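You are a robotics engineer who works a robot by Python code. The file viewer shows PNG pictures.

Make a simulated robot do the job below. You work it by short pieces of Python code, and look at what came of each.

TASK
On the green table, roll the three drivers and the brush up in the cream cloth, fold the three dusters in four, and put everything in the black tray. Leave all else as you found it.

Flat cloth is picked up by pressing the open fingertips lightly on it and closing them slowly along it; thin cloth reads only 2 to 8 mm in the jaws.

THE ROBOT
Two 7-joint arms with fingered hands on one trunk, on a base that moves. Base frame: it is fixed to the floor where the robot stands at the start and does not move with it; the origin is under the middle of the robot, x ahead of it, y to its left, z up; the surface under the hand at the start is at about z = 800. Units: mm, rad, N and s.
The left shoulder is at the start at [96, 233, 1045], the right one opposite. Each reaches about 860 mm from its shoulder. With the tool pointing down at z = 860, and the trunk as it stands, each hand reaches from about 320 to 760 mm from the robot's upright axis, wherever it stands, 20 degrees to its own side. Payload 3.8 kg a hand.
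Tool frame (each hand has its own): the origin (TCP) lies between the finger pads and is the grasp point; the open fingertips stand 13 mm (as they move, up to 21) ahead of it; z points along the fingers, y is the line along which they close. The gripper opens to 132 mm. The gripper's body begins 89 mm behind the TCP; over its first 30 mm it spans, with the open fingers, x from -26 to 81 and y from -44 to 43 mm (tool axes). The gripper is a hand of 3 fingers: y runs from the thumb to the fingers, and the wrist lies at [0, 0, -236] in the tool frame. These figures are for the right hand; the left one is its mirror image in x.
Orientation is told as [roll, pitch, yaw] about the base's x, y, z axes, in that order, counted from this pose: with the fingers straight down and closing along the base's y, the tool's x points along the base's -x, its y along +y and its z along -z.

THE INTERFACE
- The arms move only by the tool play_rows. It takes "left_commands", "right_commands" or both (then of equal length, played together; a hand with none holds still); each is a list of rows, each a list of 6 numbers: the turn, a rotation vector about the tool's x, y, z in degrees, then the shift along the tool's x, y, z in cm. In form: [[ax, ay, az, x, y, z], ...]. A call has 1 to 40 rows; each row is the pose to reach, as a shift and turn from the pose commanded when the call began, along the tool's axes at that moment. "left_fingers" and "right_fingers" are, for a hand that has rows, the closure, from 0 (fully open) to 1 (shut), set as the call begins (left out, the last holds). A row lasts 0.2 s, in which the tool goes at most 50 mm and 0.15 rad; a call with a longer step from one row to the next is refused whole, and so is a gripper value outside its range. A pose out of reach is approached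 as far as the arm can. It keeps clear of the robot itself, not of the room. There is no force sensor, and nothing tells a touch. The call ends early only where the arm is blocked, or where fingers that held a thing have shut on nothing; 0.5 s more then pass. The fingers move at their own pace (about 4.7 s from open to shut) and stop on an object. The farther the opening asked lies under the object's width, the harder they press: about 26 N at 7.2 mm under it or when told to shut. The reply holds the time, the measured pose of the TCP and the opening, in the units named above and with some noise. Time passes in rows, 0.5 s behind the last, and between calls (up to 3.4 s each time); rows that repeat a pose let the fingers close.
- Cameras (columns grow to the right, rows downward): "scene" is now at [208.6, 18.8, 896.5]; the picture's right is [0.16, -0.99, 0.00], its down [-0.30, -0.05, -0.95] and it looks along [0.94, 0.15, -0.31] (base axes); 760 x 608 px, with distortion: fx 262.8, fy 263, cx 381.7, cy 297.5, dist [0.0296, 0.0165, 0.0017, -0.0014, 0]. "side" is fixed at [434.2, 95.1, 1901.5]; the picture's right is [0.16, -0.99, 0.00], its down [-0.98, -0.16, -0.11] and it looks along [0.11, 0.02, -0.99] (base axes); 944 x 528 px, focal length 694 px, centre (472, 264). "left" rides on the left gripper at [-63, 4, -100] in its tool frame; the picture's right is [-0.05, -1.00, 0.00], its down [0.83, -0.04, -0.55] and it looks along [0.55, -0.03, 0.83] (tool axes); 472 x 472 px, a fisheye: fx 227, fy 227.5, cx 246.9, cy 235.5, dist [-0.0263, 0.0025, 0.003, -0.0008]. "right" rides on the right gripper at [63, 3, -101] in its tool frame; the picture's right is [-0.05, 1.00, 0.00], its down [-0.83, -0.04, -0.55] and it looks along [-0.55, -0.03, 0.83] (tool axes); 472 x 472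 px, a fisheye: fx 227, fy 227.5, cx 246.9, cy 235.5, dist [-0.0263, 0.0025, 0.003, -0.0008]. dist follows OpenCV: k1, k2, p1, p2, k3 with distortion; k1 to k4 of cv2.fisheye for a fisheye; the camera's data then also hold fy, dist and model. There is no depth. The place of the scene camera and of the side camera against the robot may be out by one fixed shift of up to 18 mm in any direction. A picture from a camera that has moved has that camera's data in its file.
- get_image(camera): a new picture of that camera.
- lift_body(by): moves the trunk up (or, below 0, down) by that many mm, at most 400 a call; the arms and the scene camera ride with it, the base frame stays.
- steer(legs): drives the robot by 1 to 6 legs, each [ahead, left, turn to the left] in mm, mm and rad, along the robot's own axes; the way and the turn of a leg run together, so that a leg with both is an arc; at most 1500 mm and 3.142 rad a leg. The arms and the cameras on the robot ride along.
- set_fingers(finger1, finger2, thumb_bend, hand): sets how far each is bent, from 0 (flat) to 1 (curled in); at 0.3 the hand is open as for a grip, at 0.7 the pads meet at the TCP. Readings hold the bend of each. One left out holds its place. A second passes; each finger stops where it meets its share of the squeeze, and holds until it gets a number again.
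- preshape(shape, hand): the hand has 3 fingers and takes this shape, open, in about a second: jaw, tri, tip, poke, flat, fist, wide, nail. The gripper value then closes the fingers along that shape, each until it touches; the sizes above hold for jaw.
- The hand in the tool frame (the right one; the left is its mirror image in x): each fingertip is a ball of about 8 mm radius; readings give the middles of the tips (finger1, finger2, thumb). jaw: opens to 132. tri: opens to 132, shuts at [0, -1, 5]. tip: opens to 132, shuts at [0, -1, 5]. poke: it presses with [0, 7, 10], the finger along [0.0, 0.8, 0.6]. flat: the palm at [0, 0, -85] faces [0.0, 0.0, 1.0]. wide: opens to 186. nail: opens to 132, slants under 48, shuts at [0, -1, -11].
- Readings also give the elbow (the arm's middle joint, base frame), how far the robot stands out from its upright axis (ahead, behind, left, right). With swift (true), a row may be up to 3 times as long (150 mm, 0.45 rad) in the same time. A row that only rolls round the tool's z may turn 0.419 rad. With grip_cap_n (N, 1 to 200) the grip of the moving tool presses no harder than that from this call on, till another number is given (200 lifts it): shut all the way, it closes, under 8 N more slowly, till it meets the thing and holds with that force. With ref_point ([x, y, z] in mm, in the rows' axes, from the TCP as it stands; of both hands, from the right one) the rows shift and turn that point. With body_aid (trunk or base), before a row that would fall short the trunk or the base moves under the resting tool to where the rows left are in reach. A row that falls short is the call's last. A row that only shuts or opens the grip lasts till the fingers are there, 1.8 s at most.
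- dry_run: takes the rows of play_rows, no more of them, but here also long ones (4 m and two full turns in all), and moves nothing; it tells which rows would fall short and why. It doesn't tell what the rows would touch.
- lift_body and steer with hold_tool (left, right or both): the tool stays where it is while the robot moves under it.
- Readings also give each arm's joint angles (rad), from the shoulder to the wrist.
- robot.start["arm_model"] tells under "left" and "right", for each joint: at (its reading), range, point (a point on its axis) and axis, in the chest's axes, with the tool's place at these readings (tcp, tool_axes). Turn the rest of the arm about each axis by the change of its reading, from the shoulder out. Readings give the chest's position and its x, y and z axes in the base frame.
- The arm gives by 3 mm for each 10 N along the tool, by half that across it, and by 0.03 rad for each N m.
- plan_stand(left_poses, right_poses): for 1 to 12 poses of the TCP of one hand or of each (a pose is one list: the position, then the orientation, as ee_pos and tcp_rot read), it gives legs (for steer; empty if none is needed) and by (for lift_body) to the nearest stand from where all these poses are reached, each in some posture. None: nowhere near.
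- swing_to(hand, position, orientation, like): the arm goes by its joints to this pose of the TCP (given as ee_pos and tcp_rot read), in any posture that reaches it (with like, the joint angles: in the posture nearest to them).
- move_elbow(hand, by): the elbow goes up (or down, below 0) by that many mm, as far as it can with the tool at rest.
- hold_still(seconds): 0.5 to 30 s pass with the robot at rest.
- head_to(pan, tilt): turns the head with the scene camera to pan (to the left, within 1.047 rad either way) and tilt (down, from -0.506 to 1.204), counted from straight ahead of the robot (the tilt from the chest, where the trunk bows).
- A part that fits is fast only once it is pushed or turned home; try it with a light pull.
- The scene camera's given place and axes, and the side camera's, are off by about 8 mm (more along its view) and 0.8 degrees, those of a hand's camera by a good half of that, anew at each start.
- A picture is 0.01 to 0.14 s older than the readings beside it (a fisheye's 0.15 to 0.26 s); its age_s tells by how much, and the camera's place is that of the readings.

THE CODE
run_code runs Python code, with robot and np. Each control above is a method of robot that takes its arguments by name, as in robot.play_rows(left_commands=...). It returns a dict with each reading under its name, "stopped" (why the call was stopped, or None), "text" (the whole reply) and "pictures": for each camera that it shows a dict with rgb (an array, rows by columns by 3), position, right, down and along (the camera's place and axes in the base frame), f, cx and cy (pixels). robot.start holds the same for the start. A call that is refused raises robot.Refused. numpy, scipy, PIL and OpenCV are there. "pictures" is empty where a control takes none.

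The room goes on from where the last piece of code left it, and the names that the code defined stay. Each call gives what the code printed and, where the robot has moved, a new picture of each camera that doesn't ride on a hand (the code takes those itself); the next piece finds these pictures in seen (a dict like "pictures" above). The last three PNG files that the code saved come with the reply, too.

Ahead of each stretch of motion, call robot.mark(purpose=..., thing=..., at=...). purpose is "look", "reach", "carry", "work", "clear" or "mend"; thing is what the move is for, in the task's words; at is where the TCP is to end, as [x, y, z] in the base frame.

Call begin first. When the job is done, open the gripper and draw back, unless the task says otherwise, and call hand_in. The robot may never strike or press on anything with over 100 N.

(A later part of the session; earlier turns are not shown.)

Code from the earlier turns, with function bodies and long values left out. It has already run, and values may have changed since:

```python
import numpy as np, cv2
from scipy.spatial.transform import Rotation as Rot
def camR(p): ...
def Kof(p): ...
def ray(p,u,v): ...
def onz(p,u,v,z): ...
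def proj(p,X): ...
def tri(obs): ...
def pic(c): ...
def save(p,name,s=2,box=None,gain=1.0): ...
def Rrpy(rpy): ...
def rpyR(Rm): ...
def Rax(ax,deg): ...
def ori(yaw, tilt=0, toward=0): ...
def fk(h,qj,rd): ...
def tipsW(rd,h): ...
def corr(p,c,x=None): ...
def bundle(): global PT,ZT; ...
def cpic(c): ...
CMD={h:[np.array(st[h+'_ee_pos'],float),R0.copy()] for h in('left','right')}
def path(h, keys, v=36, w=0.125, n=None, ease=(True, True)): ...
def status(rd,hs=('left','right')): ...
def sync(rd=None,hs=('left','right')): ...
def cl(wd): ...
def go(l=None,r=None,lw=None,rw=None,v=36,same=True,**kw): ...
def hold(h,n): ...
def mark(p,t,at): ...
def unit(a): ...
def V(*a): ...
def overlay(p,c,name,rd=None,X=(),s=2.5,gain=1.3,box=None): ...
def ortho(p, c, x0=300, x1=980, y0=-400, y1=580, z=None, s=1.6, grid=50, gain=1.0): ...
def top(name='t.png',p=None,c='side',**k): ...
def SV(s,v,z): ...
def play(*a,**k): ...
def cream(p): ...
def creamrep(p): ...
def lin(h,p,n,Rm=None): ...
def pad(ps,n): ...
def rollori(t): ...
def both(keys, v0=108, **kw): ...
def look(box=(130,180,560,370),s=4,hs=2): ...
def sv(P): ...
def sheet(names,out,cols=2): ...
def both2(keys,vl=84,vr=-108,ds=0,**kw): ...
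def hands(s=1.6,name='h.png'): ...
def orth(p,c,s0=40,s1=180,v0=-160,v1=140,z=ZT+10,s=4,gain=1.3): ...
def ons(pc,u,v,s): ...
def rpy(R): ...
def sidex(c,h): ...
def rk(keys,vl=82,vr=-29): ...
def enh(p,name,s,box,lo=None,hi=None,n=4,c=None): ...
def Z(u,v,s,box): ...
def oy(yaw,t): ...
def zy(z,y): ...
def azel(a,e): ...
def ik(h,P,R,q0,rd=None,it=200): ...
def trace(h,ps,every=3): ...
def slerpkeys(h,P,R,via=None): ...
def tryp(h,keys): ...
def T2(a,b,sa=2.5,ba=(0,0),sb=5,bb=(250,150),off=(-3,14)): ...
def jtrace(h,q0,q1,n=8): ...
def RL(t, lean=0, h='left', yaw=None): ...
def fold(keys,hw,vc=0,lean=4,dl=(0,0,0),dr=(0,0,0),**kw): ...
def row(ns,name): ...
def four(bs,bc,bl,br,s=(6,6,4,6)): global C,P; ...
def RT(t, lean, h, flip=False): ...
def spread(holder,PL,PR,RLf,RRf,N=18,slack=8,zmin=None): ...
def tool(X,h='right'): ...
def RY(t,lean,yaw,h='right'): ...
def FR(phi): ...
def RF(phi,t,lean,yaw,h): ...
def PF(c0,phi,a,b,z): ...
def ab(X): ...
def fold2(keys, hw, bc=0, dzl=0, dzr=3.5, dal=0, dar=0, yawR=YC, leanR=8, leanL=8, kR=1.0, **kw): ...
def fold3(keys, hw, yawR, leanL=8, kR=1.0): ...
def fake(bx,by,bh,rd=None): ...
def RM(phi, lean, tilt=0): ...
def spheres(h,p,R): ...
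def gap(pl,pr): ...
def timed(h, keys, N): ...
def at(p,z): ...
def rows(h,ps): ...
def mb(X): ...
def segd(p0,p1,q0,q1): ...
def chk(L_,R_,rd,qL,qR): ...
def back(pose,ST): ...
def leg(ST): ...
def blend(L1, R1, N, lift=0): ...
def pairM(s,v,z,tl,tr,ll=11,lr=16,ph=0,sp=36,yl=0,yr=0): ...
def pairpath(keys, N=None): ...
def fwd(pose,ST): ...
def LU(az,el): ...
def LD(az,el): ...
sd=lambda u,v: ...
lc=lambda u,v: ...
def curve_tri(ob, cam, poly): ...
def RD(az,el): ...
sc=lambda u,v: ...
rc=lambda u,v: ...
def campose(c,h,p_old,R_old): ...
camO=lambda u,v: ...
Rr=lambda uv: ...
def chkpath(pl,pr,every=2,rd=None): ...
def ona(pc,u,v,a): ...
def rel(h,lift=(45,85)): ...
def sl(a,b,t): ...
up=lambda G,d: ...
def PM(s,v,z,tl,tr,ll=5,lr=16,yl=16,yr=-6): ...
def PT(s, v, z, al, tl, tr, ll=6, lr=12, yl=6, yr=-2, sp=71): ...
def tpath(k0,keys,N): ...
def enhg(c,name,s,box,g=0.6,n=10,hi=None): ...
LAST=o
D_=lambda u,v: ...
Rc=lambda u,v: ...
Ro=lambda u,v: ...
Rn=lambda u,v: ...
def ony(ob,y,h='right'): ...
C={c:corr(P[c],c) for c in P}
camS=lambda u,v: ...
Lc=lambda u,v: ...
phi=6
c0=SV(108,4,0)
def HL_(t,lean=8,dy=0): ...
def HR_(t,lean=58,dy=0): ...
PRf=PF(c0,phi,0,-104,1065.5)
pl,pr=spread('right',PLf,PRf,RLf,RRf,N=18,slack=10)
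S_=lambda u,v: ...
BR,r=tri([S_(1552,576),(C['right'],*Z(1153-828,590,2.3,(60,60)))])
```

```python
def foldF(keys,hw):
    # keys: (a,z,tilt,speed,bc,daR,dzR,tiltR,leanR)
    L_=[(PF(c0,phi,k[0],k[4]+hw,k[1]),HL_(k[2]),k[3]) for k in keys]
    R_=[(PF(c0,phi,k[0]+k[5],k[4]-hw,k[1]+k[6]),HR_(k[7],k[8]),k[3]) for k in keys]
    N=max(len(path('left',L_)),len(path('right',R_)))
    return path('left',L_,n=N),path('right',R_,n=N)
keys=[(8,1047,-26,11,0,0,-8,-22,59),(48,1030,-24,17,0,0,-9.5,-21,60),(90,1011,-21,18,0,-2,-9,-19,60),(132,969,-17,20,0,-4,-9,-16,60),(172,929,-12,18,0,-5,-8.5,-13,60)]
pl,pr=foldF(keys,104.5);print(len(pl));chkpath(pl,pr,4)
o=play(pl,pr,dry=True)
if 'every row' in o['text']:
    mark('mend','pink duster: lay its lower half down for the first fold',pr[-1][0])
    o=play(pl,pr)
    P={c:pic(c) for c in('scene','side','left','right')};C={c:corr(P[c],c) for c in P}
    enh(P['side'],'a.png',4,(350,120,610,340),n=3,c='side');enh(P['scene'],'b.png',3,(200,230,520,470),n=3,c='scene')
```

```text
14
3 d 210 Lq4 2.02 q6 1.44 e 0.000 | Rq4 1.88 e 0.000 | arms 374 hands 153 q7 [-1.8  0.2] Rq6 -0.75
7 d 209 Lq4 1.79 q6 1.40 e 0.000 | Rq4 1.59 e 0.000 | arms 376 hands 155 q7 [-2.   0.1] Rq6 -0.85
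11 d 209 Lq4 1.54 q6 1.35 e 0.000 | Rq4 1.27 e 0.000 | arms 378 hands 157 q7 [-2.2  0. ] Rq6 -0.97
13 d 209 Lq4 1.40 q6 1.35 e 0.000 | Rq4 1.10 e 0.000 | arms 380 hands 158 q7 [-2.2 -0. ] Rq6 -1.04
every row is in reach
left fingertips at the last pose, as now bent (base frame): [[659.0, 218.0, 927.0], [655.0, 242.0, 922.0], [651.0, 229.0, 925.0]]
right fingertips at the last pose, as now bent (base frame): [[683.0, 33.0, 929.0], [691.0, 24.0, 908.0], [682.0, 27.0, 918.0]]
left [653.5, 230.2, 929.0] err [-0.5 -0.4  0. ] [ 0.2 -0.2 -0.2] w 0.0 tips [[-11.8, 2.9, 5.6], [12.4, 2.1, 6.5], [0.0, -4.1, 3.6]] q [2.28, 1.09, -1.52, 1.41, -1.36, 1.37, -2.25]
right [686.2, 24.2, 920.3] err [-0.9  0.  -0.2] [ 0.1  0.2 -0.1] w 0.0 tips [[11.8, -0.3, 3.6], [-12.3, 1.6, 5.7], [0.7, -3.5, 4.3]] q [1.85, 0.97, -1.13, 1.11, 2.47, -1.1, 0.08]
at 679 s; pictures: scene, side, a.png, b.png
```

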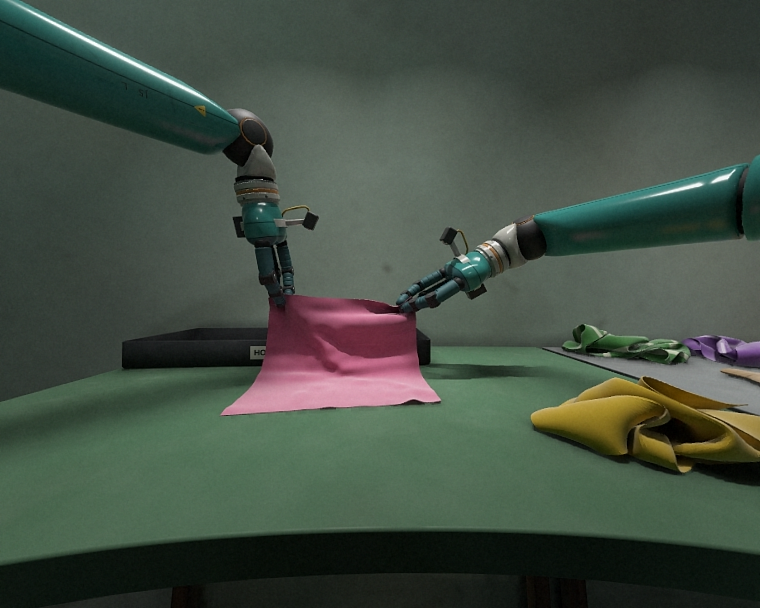

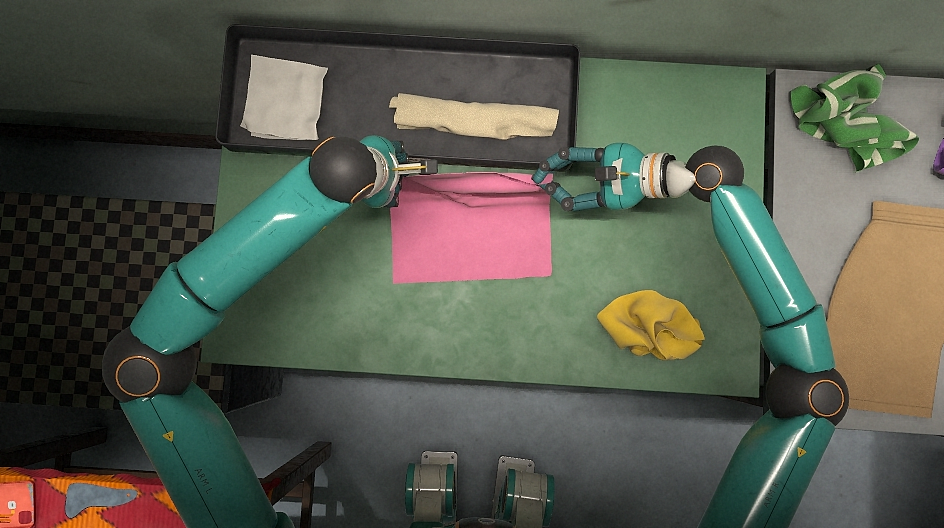

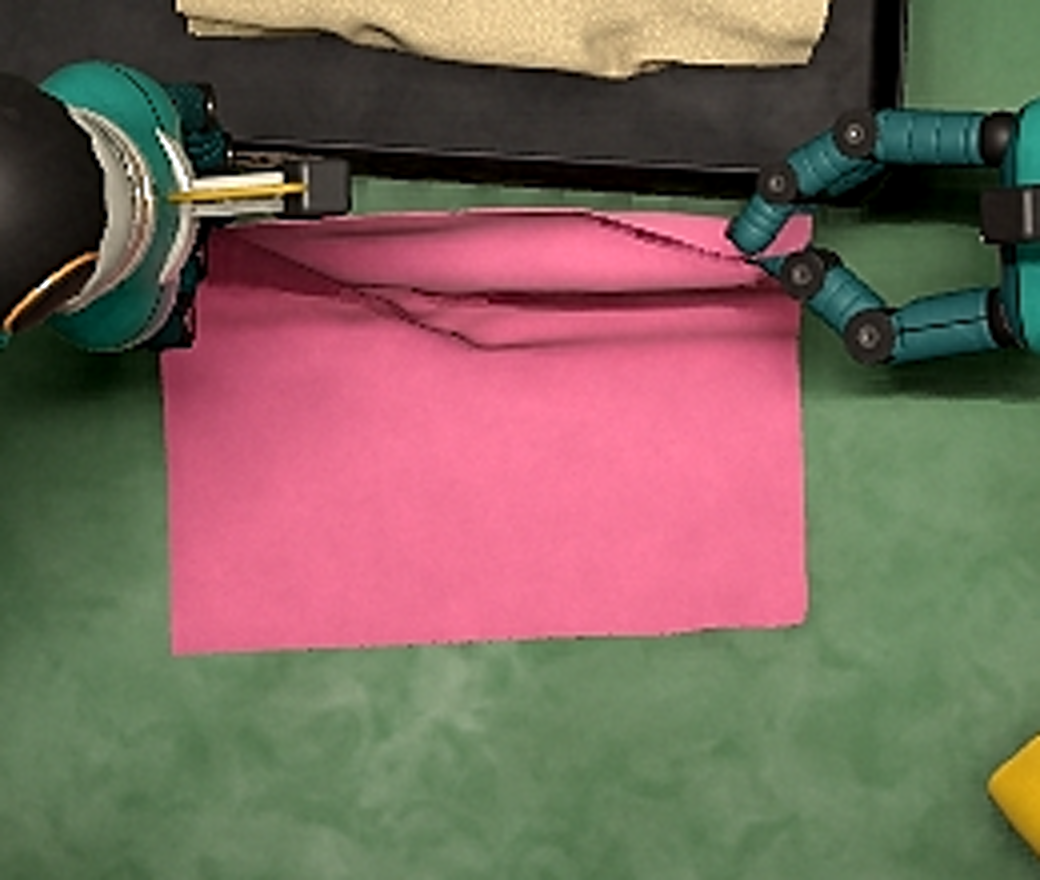

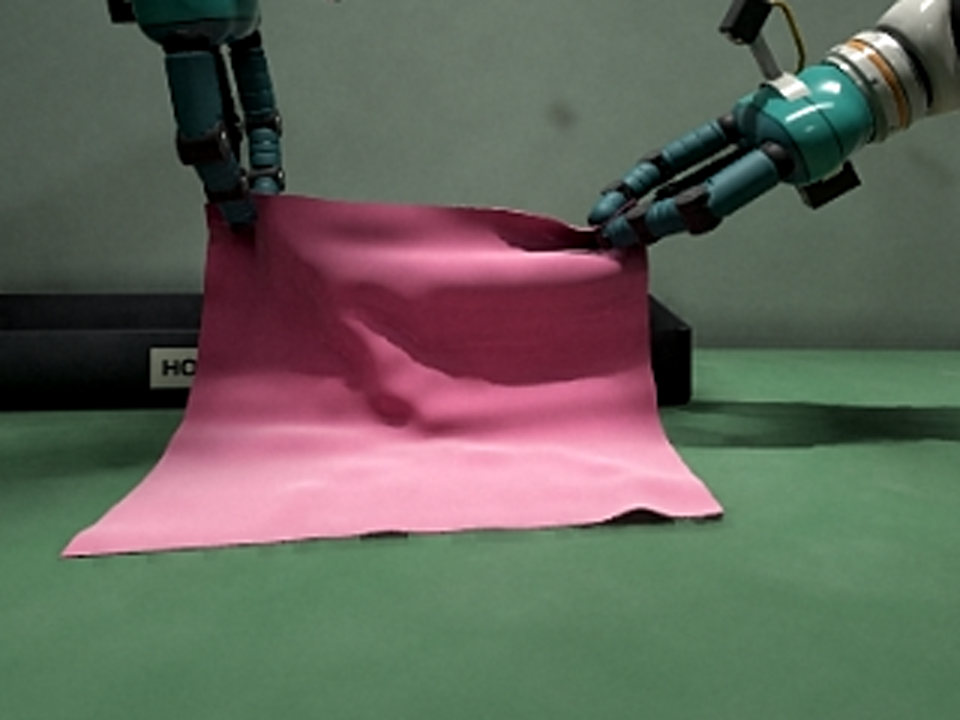

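```python
bD=(350,120,610,340)
for uv in [(173,655),(806,624),(163,400),(800,380),(490,642)]:
    u,v=Z(*uv,4,bD);print(uv,ab(onz(C['side'],u,v,806)))
for t in tipsW(LAST,'right'): print(ab(t),(proj(C['side'],t)[0]-bD[:2]+.5)*4)
print(ab(onz(C['side'],*Z(748,237,4,bD),929)))
```

```text
(173, 655) [ 23.8 127.3 806. ]
(806, 624) [  30.2 -122.8  806. ]
(163, 400) [125.8 130.1 806. ]
(800, 380) [ 127.9 -124.   806. ]
(490, 642) [ 26.    2.2 806. ]
[163.9 -95.3 928.5] [755.8 221.5]
[ 170.6 -105.5  907.5] [777.5 216.3]
[ 163.  -100.2  918. ] [766.7 230.5]
[158.1 -92.5 929. ]
at 679 s; pictures: none, as the robot has not moved
```

```python
keys=[(146,916,-13,16,0.5,4,-9,-13,60),(116,908,-18,18,1,12,-8,-16,60),(89,891,-24,18,1.5,18,-5,-19,60),(68,865,-30,17,2,22,0,-22,60),(56,842,-34,13,2,23,5,-24,60),(53,828,-36,9,2,23,8,-25,60)]
pl,pr=foldF(keys,104.5);print(len(pl));chkpath(pl,pr,4)
o=play(pl,pr,dry=True)
if 'every row' in o['text']:
    mark('mend','pink duster: first fold',pr[-1][0])
    o=play(pl,pr)
    four((360,170,620,330),(200,300,520,450),(60,100,400,400),(80,100,420,400),s=(3.8,2.5,2.5,2.5))
```

```text
11
3 d 209 Lq4 1.86 q6 1.23 e 0.000 | Rq4 1.43 e 0.000 | arms 382 hands 164 q7 [-1.9  0.1] Rq6 -0.90
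7 d 210 Lq4 2.25 q6 1.16 e 0.000 | Rq4 1.64 e 0.000 | arms 382 hands 168 q7 [-1.5 -0. ] Rq6 -0.72
10 d 210 Lq4 2.34 q6 1.18 e 0.000 | Rq4 1.69 e 0.000 | arms 381 hands 166 q7 [-1.4 -0.1] Rq6 -0.66
every row is in reach
left fingertips at the last pose, as now bent (base frame): [[543.0, 199.0, 827.0], [540.0, 222.0, 823.0], [536.0, 210.0, 823.0]]
right fingertips at the last pose, as now bent (base frame): [[591.0, 18.0, 844.0], [604.0, 10.0, 825.0], [593.0, 12.0, 833.0]]
left [536.3, 210.1, 828.2] err [-0.3 -0.8  0.2] [ 0.1 -0.2 -0. ] w 0.0 tips [[-12.1, 1.8, 4.8], [12.4, 2.1, 6.5], [0.0, -4.1, 3.6]] q [2.15, 1.31, -1.67, 2.34, -2.24, 1.18, -1.37]
right [596.3, 9.0, 836.4] err [-1.  -0.6  0.4] [ 0.   0.2 -0. ] w 0.0 tips [[11.8, -0.3, 3.6], [-12.3, 1.6, 5.7], [0.7, -3.5, 4.3]] q [1.54, 1.21, -1.1, 1.69, 2.38, -0.66, -0.05]
at 688 s; pictures: scene, side, a.png, b.png
```

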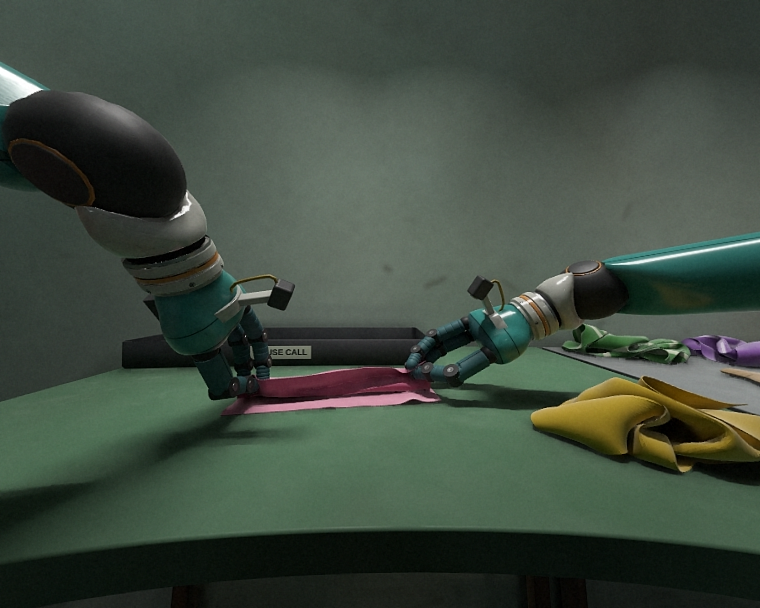

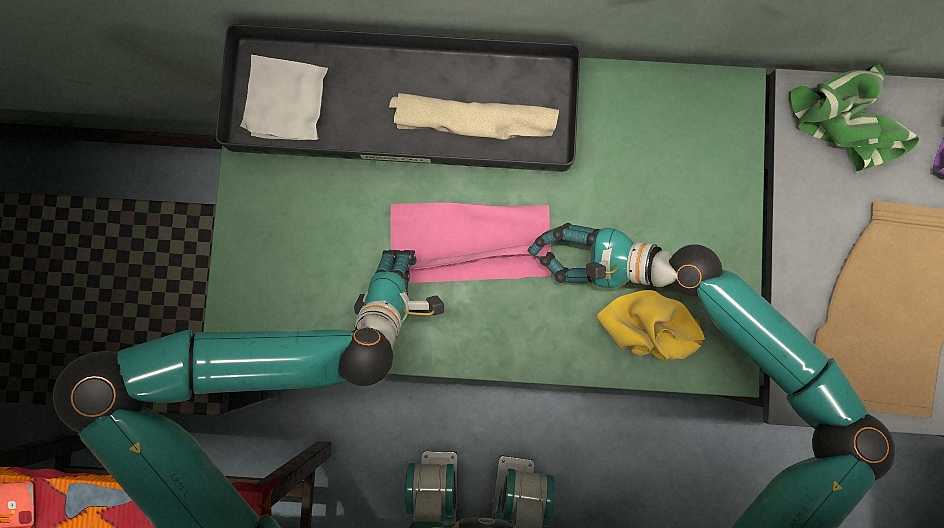

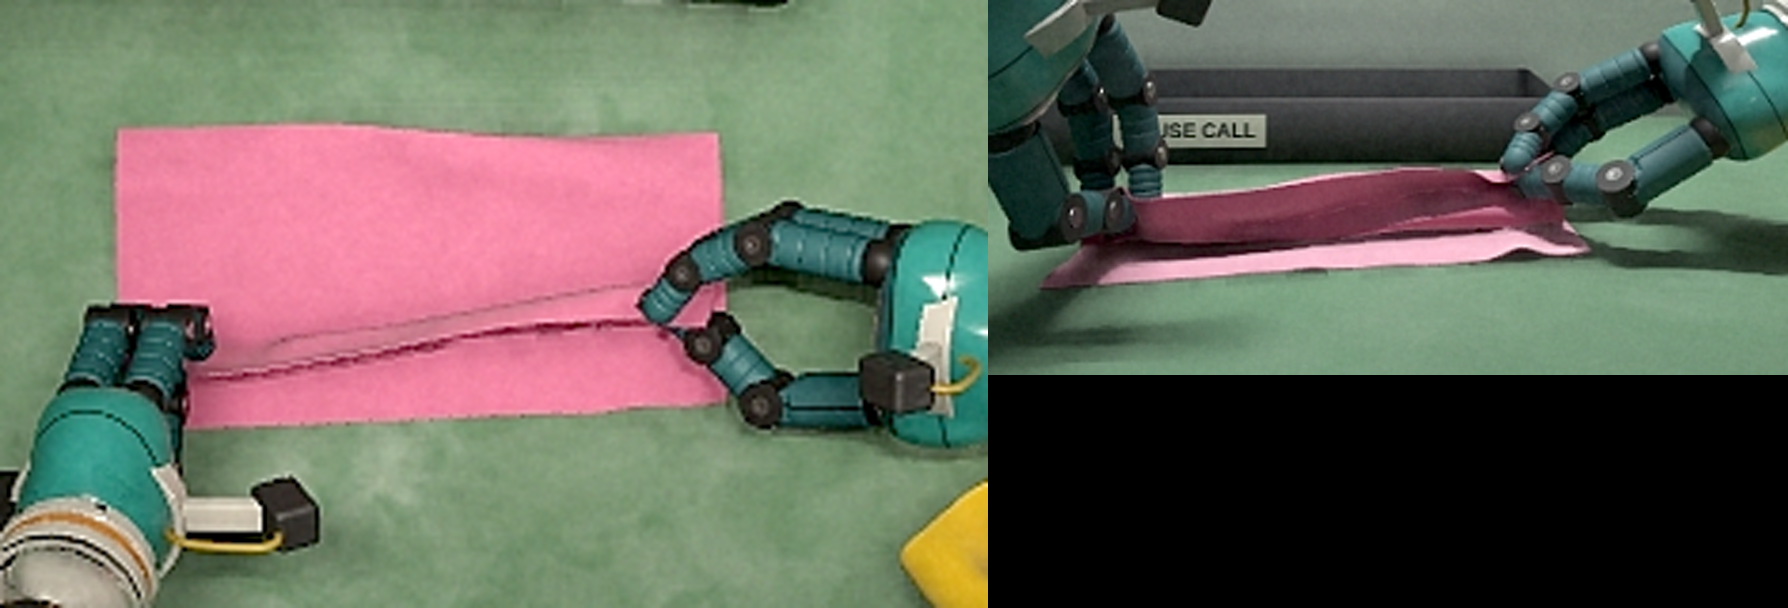

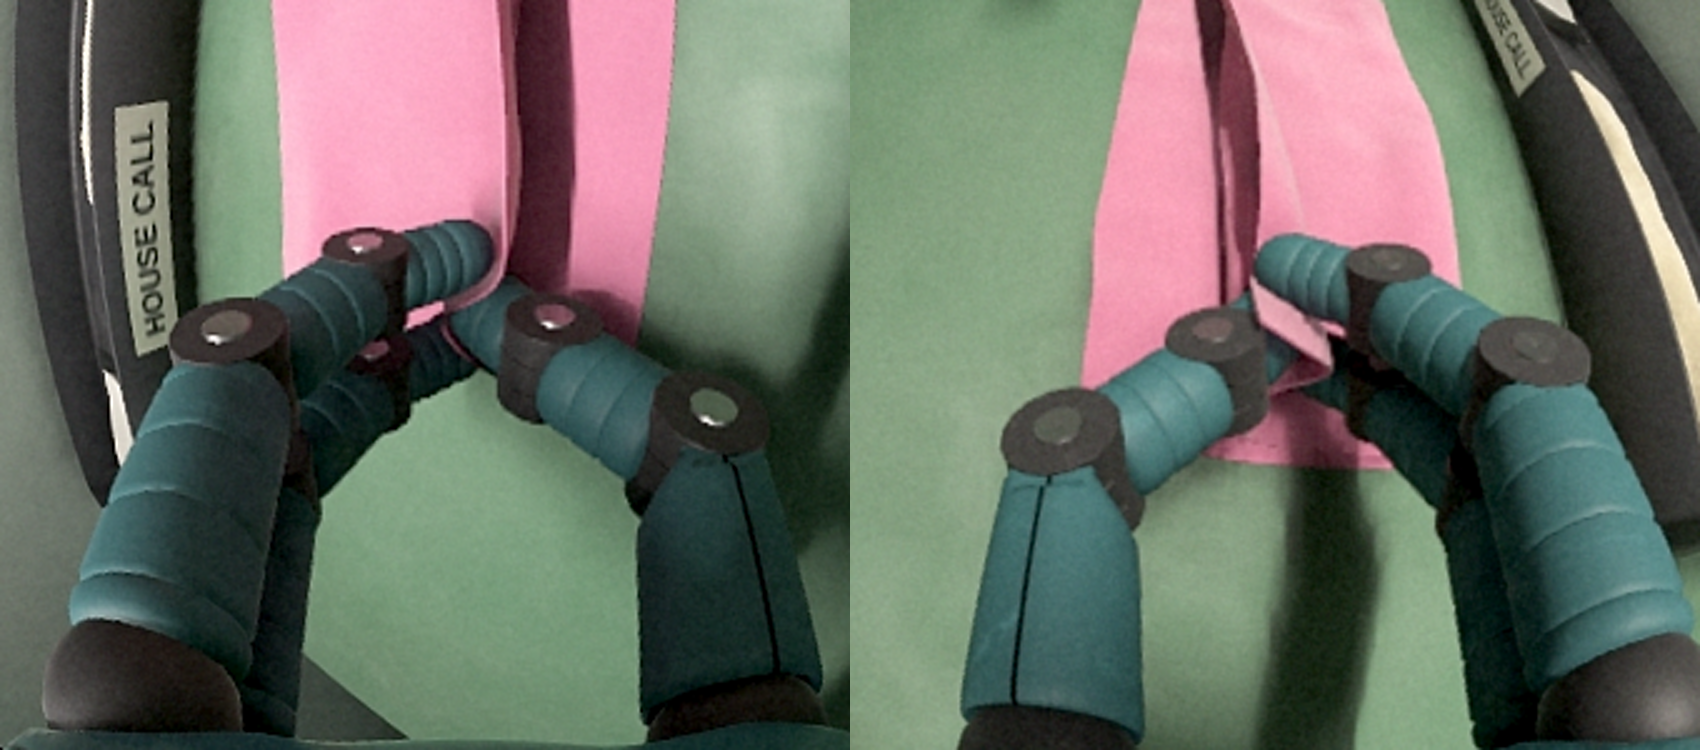

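```python
bD=(360,170)
for uv in [(117,129),(320,124),(450,129),(600,137),(720,133),(200,428),(450,418),(715,403)]:
    u,v=Z(*uv,3.8,bD);print(uv,ab(onz(C['side'],u,v,809)))
for uv in [(200,377),(450,340),(630,322)]:
    u,v=Z(*uv,3.8,bD);print('top edge',ab(onz(C['side'],u,v,838)))
```

```text
(117, 129) [151.2 129.4 809. ]
(320, 124) [151.3  44.3 809. ]
(450, 129) [147.9 -10.2 809. ]
(600, 137) [143. -73. 809.]
(720, 133) [ 143.6 -123.4  809. ]
(200, 428) [ 24.6  96.5 809. ]
(450, 418) [ 26.3  -7.2 809. ]
(715, 403) [  30.  -117.2  809. ]
top edge [ 42.9  93.8 838. ]
top edge [ 55.5  -7.5 838. ]
top edge [ 61.1 -80.6 838. ]
at 688 s; pictures: none, as the robot has not moved
```

```python
pL,RL_=CMD['left'];pR,RR_=CMD['right'];A_,B_=FR(phi)
pL1=pL-14*A_+V(0,0,-1);pR1=pR-17*A_+V(0,0,-1)
o=play(timed('left',[(3,pL1,RL_)],3),timed('right',[(3,pR1,RR_)],3))
pl=timed('left',[(3,pL1-1.5*RL_[:,2],RL_),(6,pL1-17*RL_[:,2]+V(0,0,2),RL_),(10,pL1-50*RL_[:,2]+18*B_+V(0,0,38),RL_)],10)
pr=timed('right',[(3,pR1-2*RR_[:,2]-2*A_,RR_),(6,pR1-22*RR_[:,2]-7*A_,RR_),(10,pR1-55*RR_[:,2]-12*A_+V(0,0,36),RR_)],10)
chkpath(pl,pr,5)
mark('clear','pink duster',pr[-1][0])
o=play(pl,pr,lw=24,rw=24)
four((370,170,590,320),(200,320,520,450),(60,20,400,320),(80,60,420,360),s=(4.5,2.5,2.5,2.5))
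```

```text
left [522.5, 207.4, 827.9] err [-0.3 -0.9  0.9] [ 0.1 -0.2 -0. ] w 0.0 tips [[-12.1, 1.8, 4.8], [12.4, 2.1, 6.5], [0.0, -4.1, 3.6]] q [2.14, 1.31, -1.67, 2.39, -2.25, 1.21, -1.33]
right [579.6, 6.0, 835.7] err [-1.  -0.5  0.7] [-0.   0.1 -0.1] w 0.0 tips [[11.8, -0.3, 3.6], [-12.3, 1.6, 5.7], [0.7, -3.5, 4.3]] q [1.52, 1.25, -1.09, 1.77, 2.36, -0.62, -0.03]
4 d 223 Lq4 2.41 q6 1.22 e 0.000 | Rq4 1.79 e 0.000 | arms 392 hands 175 q7 [-1.3 -0.1] Rq6 -0.64
9 d 283 Lq4 2.50 q6 1.26 e 0.000 | Rq4 1.85 e 0.000 | arms 451 hands 232 q7 [-1.5 -0. ] Rq6 -0.73
left [489.0, 226.6, 905.0] err [-0.7 -1.  -0.1] [ 0.2 -0.1 -0. ] w 24.6 tips [[-11.6, 19.7, 4.9], [11.6, 20.3, 4.8], [-0.3, -21.2, 4.4]] q [2.3, 1.49, -1.56, 2.5, -1.98, 1.27, -1.46]
right [565.2, -45.2, 896.2] err [-0.8 -0.5  0.3] [-0.   0.1 -0. ] w 24.4 tips [[12.1, 20.3, 5.2], [-12.2, 20.5, 4.7], [-0.1, -20.6, 3.7]] q [1.5, 1.44, -0.99, 1.85, 2.48, -0.73, -0.03]
at 696 s; pictures: scene, side, a.png, b.png
```

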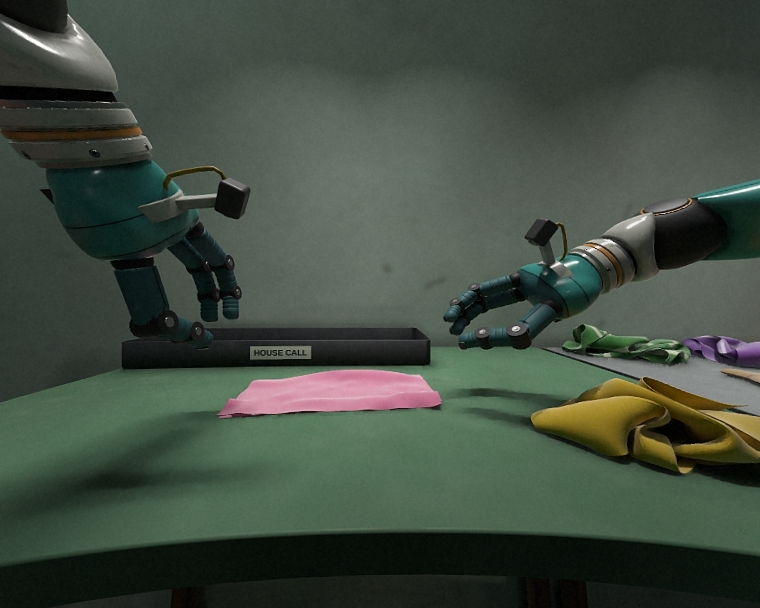

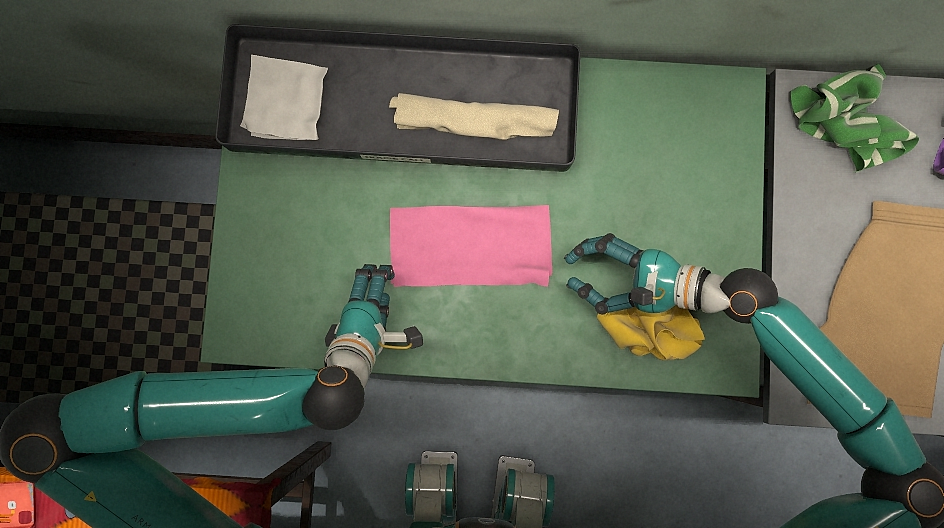

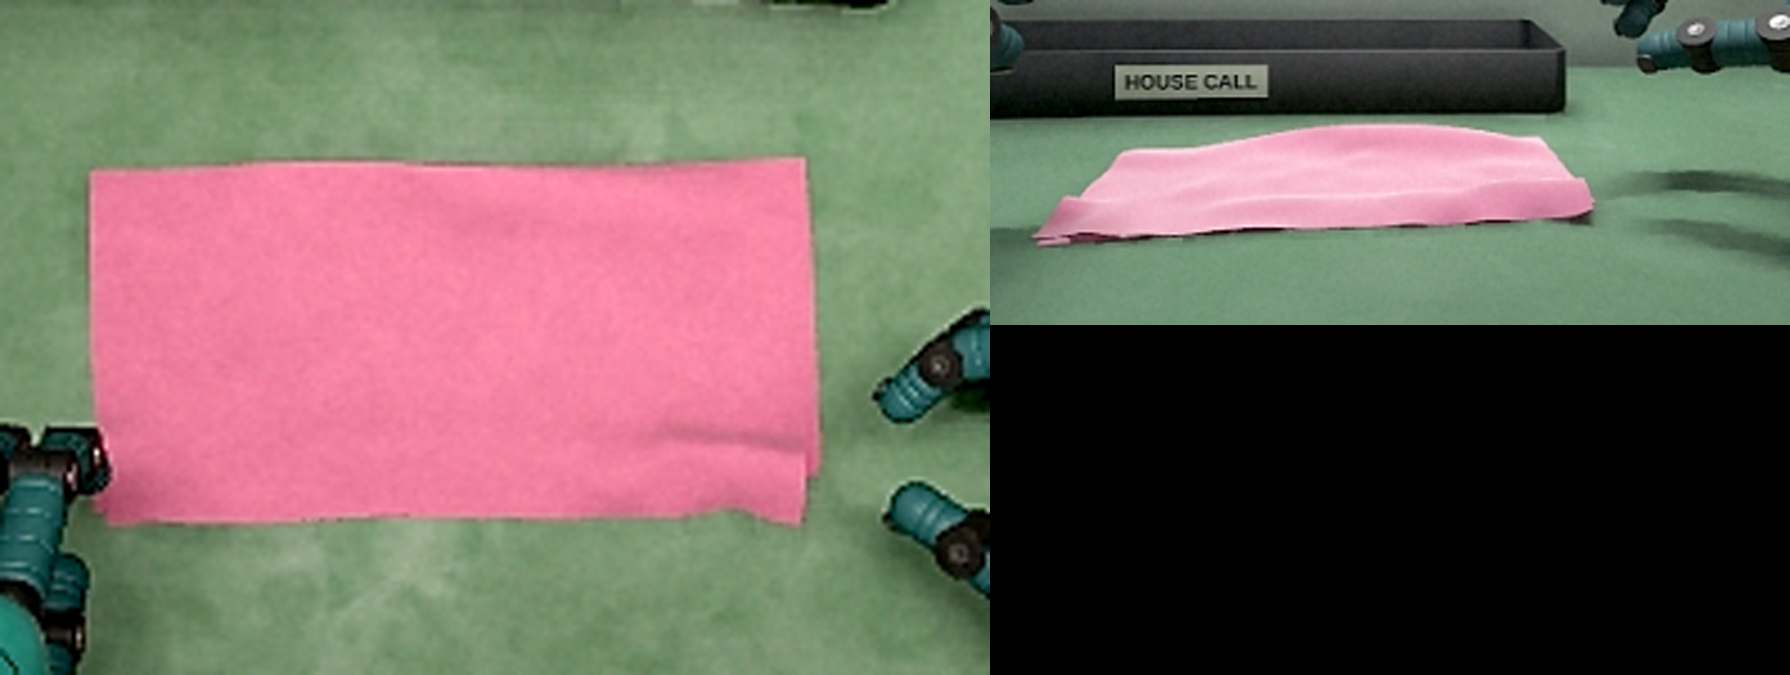

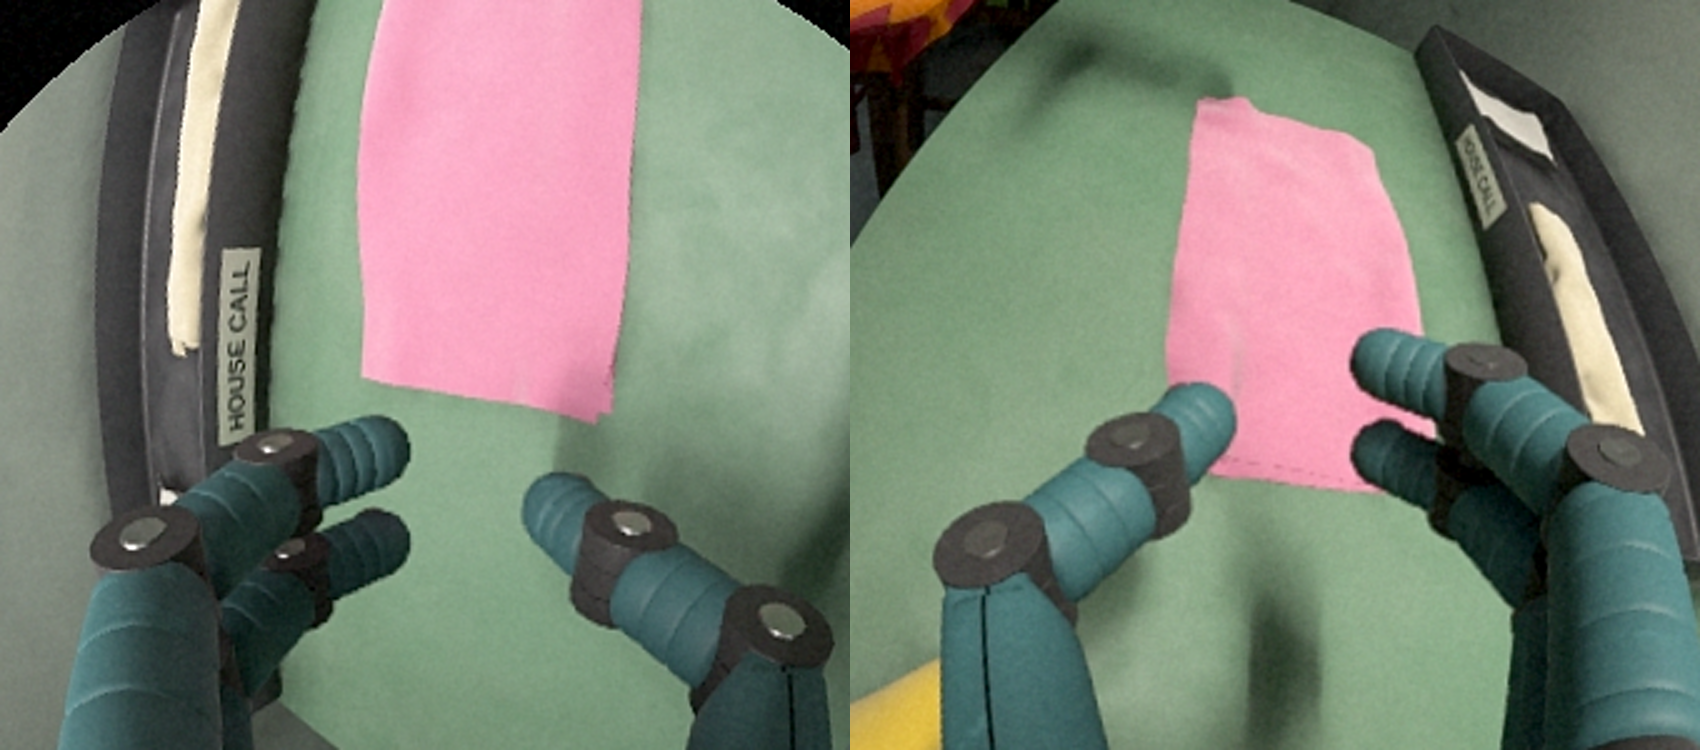

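```python
bD=(370,170)
for n,uv in [('crease L',(90,171)),('crease M',(450,165)),('crease R',(806,157)),('low R',(821,475)),('top R',(802,524)),('top M',(455,517)),('low L',(107,526)),('top L',(95,514))]:
    print(n,ab(onz(C['side'],*Z(*uv,4.5,bD),809)))
bm=3.5
GL=(PF(c0,phi,122,bm,815.5),RM(phi,-7));GR=(PF(c0,phi,52,bm-2,819),RM(phi,7))
print(np.degrees([Rot.from_matrix(a@b.T).magnitude() for a,b in[(CMD['left'][1],GL[1]),(CMD['right'][1],GR[1])]]))
pl=timed('left',[(9,PF(c0,phi,100,66,908),sl(CMD['left'][1],GL[1],.55)),(16,PF(c0,phi,126,bm+4,872),sl(CMD['left'][1],GL[1],.97)),(19,GL[0]+V(0,0,17),GL[1]),(22,*GL)],22)
pr=timed('right',[(9,PF(c0,phi,34,-80,903),sl(CMD['right'][1],GR[1],.55)),(16,PF(c0,phi,46,bm-7,873),sl(CMD['right'][1],GR[1],.97)),(19,GR[0]+V(0,0,17),GR[1]),(22,*GR)],22)
print(gap(pl,pr));chkpath(pl,pr,3);o=play(pl,pr,dry=True)
```

```text
crease L [144.7 130.8 809. ]
crease M [143.9   3.4 809. ]
crease R [ 143.8 -122.8  809. ]
low R [  30.6 -124.   809. ]
top R [  13.6 -116.7  809. ]
top M [ 18.9   4.6 809. ]
low L [ 18.6 126.2 809. ]
top L [ 22.9 130.4 809. ]
[100.7  97.4]
[206, 181, 160, 143, 120, 101, 88, 75, 55, 31, 7, 8, 28, 26, 24, 19, 16, 12, 10, 10, 10, 10]
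2 d 241 Lq4 2.24 q6 1.37 e 0.000 | Rq4 1.80 e 0.000 | arms 369 hands 160 q7 [-1.3 -0. ] Rq6 -0.92
5 d 200 Lq4 1.95 q6 1.45 e 0.000 | Rq4 1.75 e 0.000 | arms 290 hands 101 q7 [-1.1 -0. ] Rq6 -1.10
8 d 160 Lq4 1.67 q6 1.52 e 0.000 | Rq4 1.69 e 0.000 | arms 220 hands 55 q7 [-1.  -0.1] Rq6 -1.26
11 d 111 Lq4 1.34 q6 1.59 e 0.000 | Rq4 1.60 e 0.000 | arms 136 hands 8 q7 [-0.8 -0.2] Rq6 -1.41
14 d 83 Lq4 1.07 q6 1.63 e 0.000 | Rq4 1.52 e 0.000 | arms 109 hands 24 q7 [-0.7 -0.3] Rq6 -1.48
17 d 73 Lq4 1.04 q6 1.58 e 0.000 | Rq4 1.49 e 0.000 | arms 98 hands 12 q7 [-0.6 -0.3] Rq6 -1.46
20 d 70 Lq4 1.05 q6 1.54 e 0.000 | Rq4 1.49 e 0.000 | arms 97 hands 10 q7 [-0.6 -0.3] Rq6 -1.43
21 d 70 Lq4 1.05 q6 1.53 e 0.000 | Rq4 1.49 e 0.000 | arms 97 hands 10 q7 [-0.6 -0.3] Rq6 -1.43
every row is in reach
left fingertips at the last pose, as now bent (base frame): [[631.0, 144.0, 809.0], [607.0, 139.0, 812.0], [627.0, 101.0, 812.0]]
right fingertips at the last pose, as now bent (base frame): [[539.0, 125.0, 813.0], [563.0, 130.0, 816.0], [558.0, 87.0, 815.0]]
at 696 s; pictures: scene, side
```

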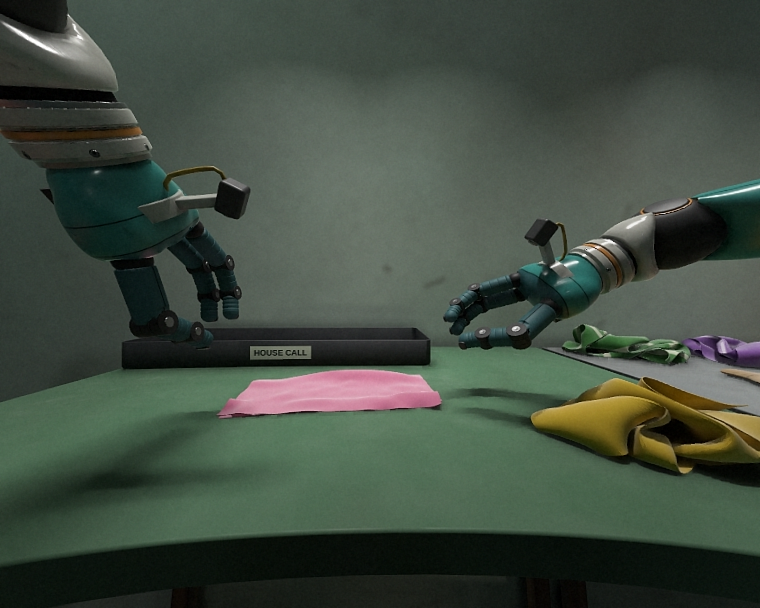

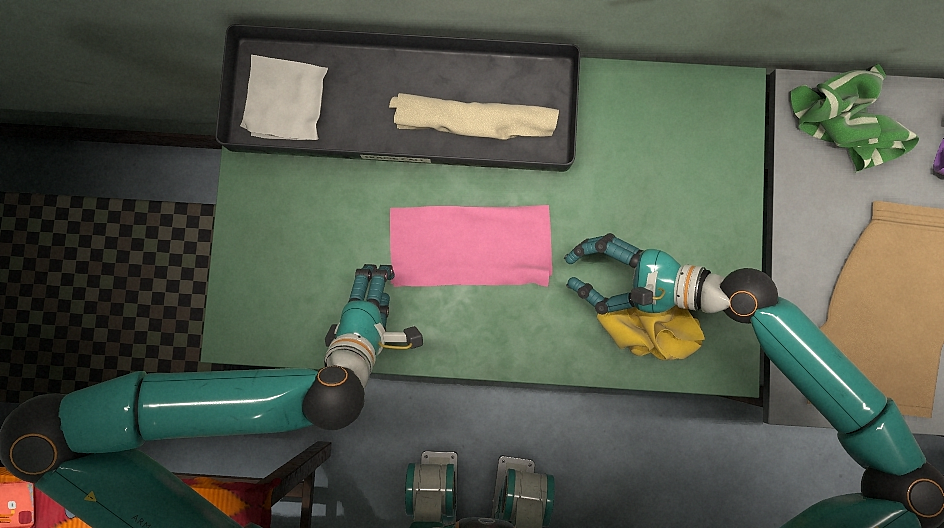

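```python
pl=timed('left',[(8,PF(c0,phi,88,84,908),sl(CMD['left'][1],GL[1],.52)),(13,PF(c0,phi,122,42,898),sl(CMD['left'][1],GL[1],.88)),(17,PF(c0,phi,126,bm+4,868),GL[1]),(20,GL[0]+V(0,0,17),GL[1]),(23,*GL)],23)
pr=timed('right',[(8,PF(c0,phi,36,-105,901),sl(CMD['right'][1],GR[1],.52)),(13,PF(c0,phi,36,-52,896),sl(CMD['right'][1],GR[1],.88)),(17,PF(c0,phi,46,bm-7,871),GR[1]),(20,GR[0]+V(0,0,17),GR[1]),(23,*GR)],23)
print(gap(pl,pr));o=play(pl,pr,dry=True)
if 'every row' in o['text']:
    mark('mend','pink duster: its mid-line for the second fold',GR[0])
    o=play(pl,pr,lw=36,rw=36)
    four((370,170,590,320),(200,300,470,440),(120,120,380,330),(120,120,380,330),s=(3.5,3.8,3.3,3.3))
```

```text
[212, 192, 174, 159, 139, 121, 108, 99, 73, 50, 30, 26, 35, 49, 41, 28, 22, 17, 13, 10, 10, 10, 10]
every row is in reach
left fingertips at the last pose, as now bent (base frame): [[631.0, 144.0, 809.0], [607.0, 139.0, 812.0], [627.0, 101.0, 812.0]]
right fingertips at the last pose, as now bent (base frame): [[539.0, 125.0, 813.0], [563.0, 130.0, 816.0], [558.0, 87.0, 815.0]]
left [622.7, 121.9, 818.1] err [-0.5 -0.3  2.6] [ 0.2 -0.1 -0.2] w 36.2 tips [[-12.5, 26.1, 5.9], [12.8, 25.8, 4.8], [-0.5, -27.6, 4.0]] q [2.17, 0.65, -1.56, 1.05, -1.25, 1.53, -0.63]
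right [553.6, 107.6, 821.3] err [-1.2  0.2  2.3] [ 0.  -0.2  0.1] w 35.6 tips [[11.7, 25.2, 4.9], [-11.9, 26.6, 5.2], [-0.1, -27.1, 5.1]] q [2.18, 0.59, -1.45, 1.49, 1.59, -1.44, -0.29]
at 701 s; pictures: scene, side, a.png, b.png
```

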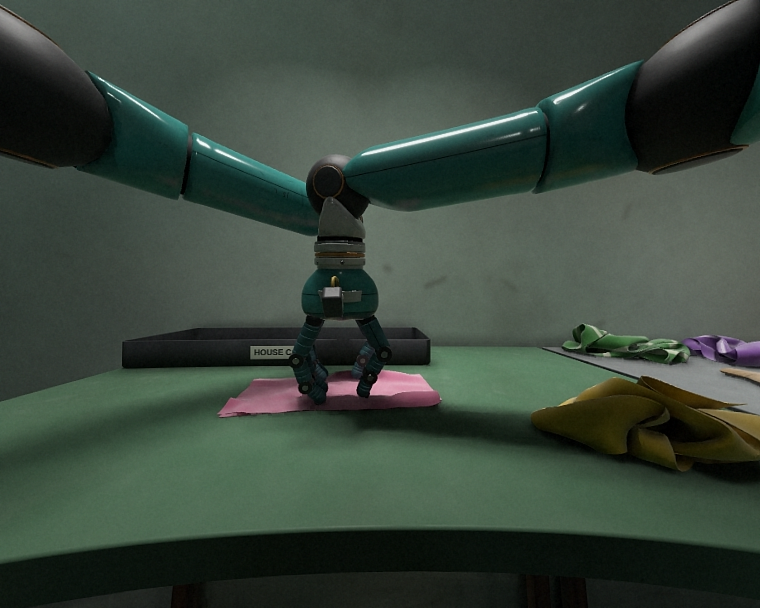

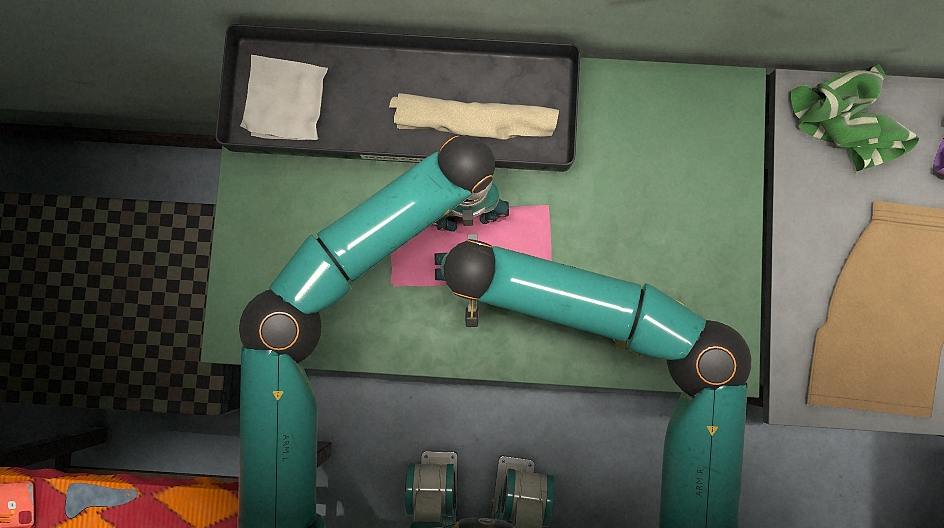

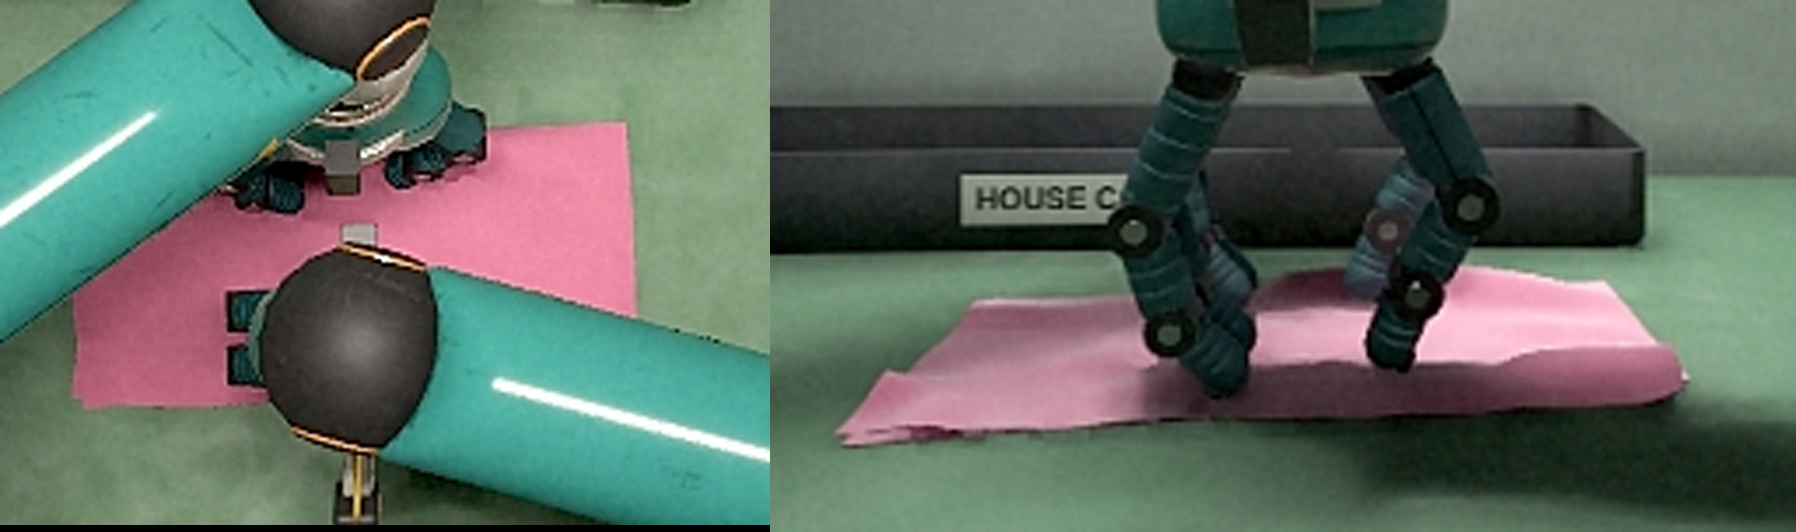

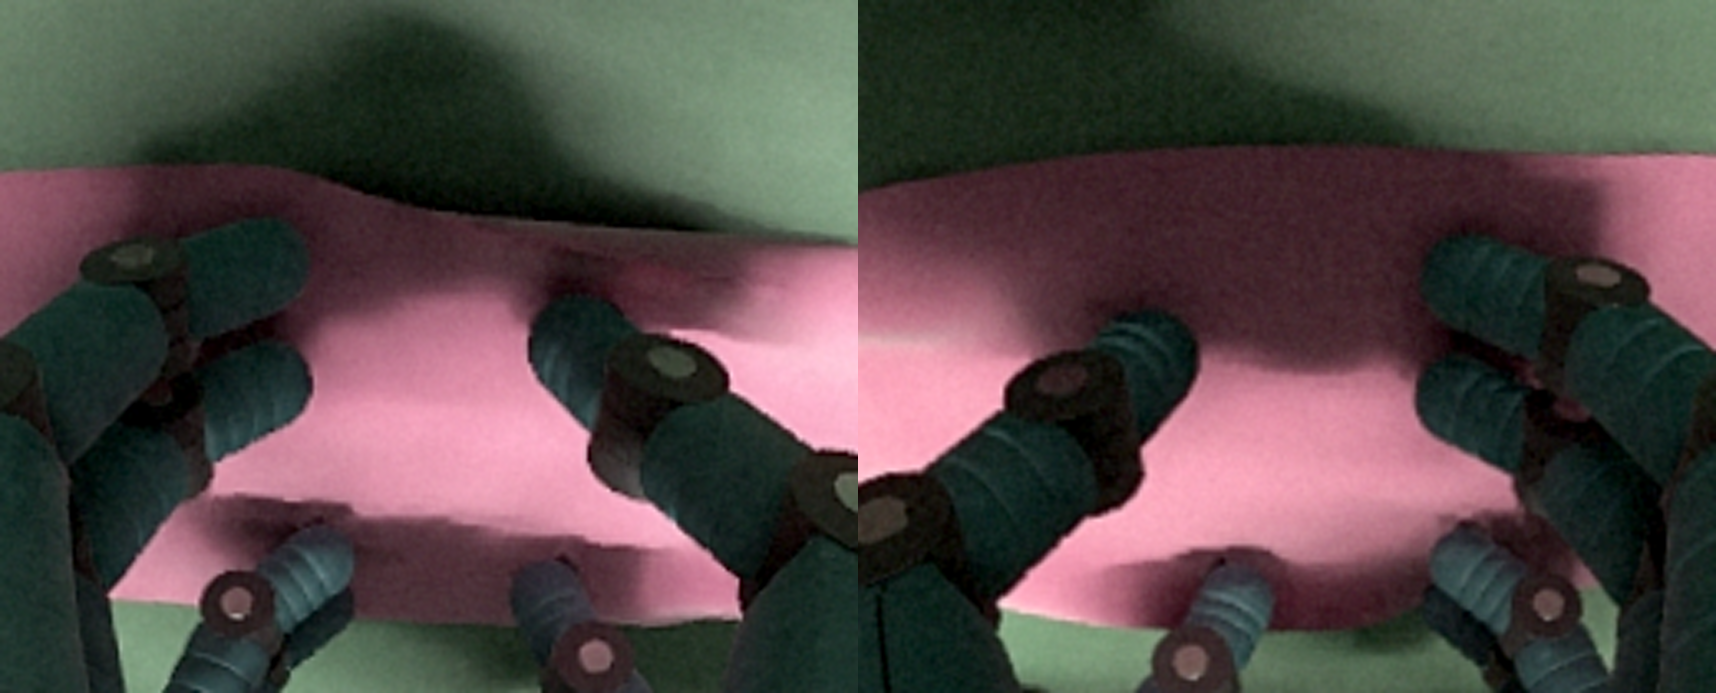

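```python
GL=(GL[0]+V(0,0,-.3),RM(phi,-7,3));GR=(GR[0]+V(0,0,-.5),RM(phi,7,3))
mark('mend','pink duster: pinch its mid-line',GR[0])
o=play([GL]*7,[GR]*7,lw=0,rw=0,grip_cap_n=20)
four((370,170,590,320),(200,300,470,440),(120,120,380,330),(120,120,380,330),s=(3.5,3.8,3.3,3.3))
```

```text
left [622.5, 121.2, 818.4] err [-0.7 -1.   3.2] [-0.3 -0.2 -0.1] w 0.0 tips [[-11.9, 7.9, 5.0], [12.1, 5.2, 6.8], [-0.5, -11.3, 5.6]] q [2.18, 0.62, -1.57, 1.02, -1.26, 1.56, -0.63]
right [553.3, 107.7, 821.7] err [-1.5  0.3  3.2] [ 0.1 -0.2  0.1] w 0.0 tips [[12.0, 4.9, 6.1], [-12.2, 4.3, 4.8], [0.6, -13.1, 4.3]] q [2.16, 0.62, -1.42, 1.52, 1.59, -1.4, -0.29]
at 704 s; pictures: scene, side, a.png, b.png
```

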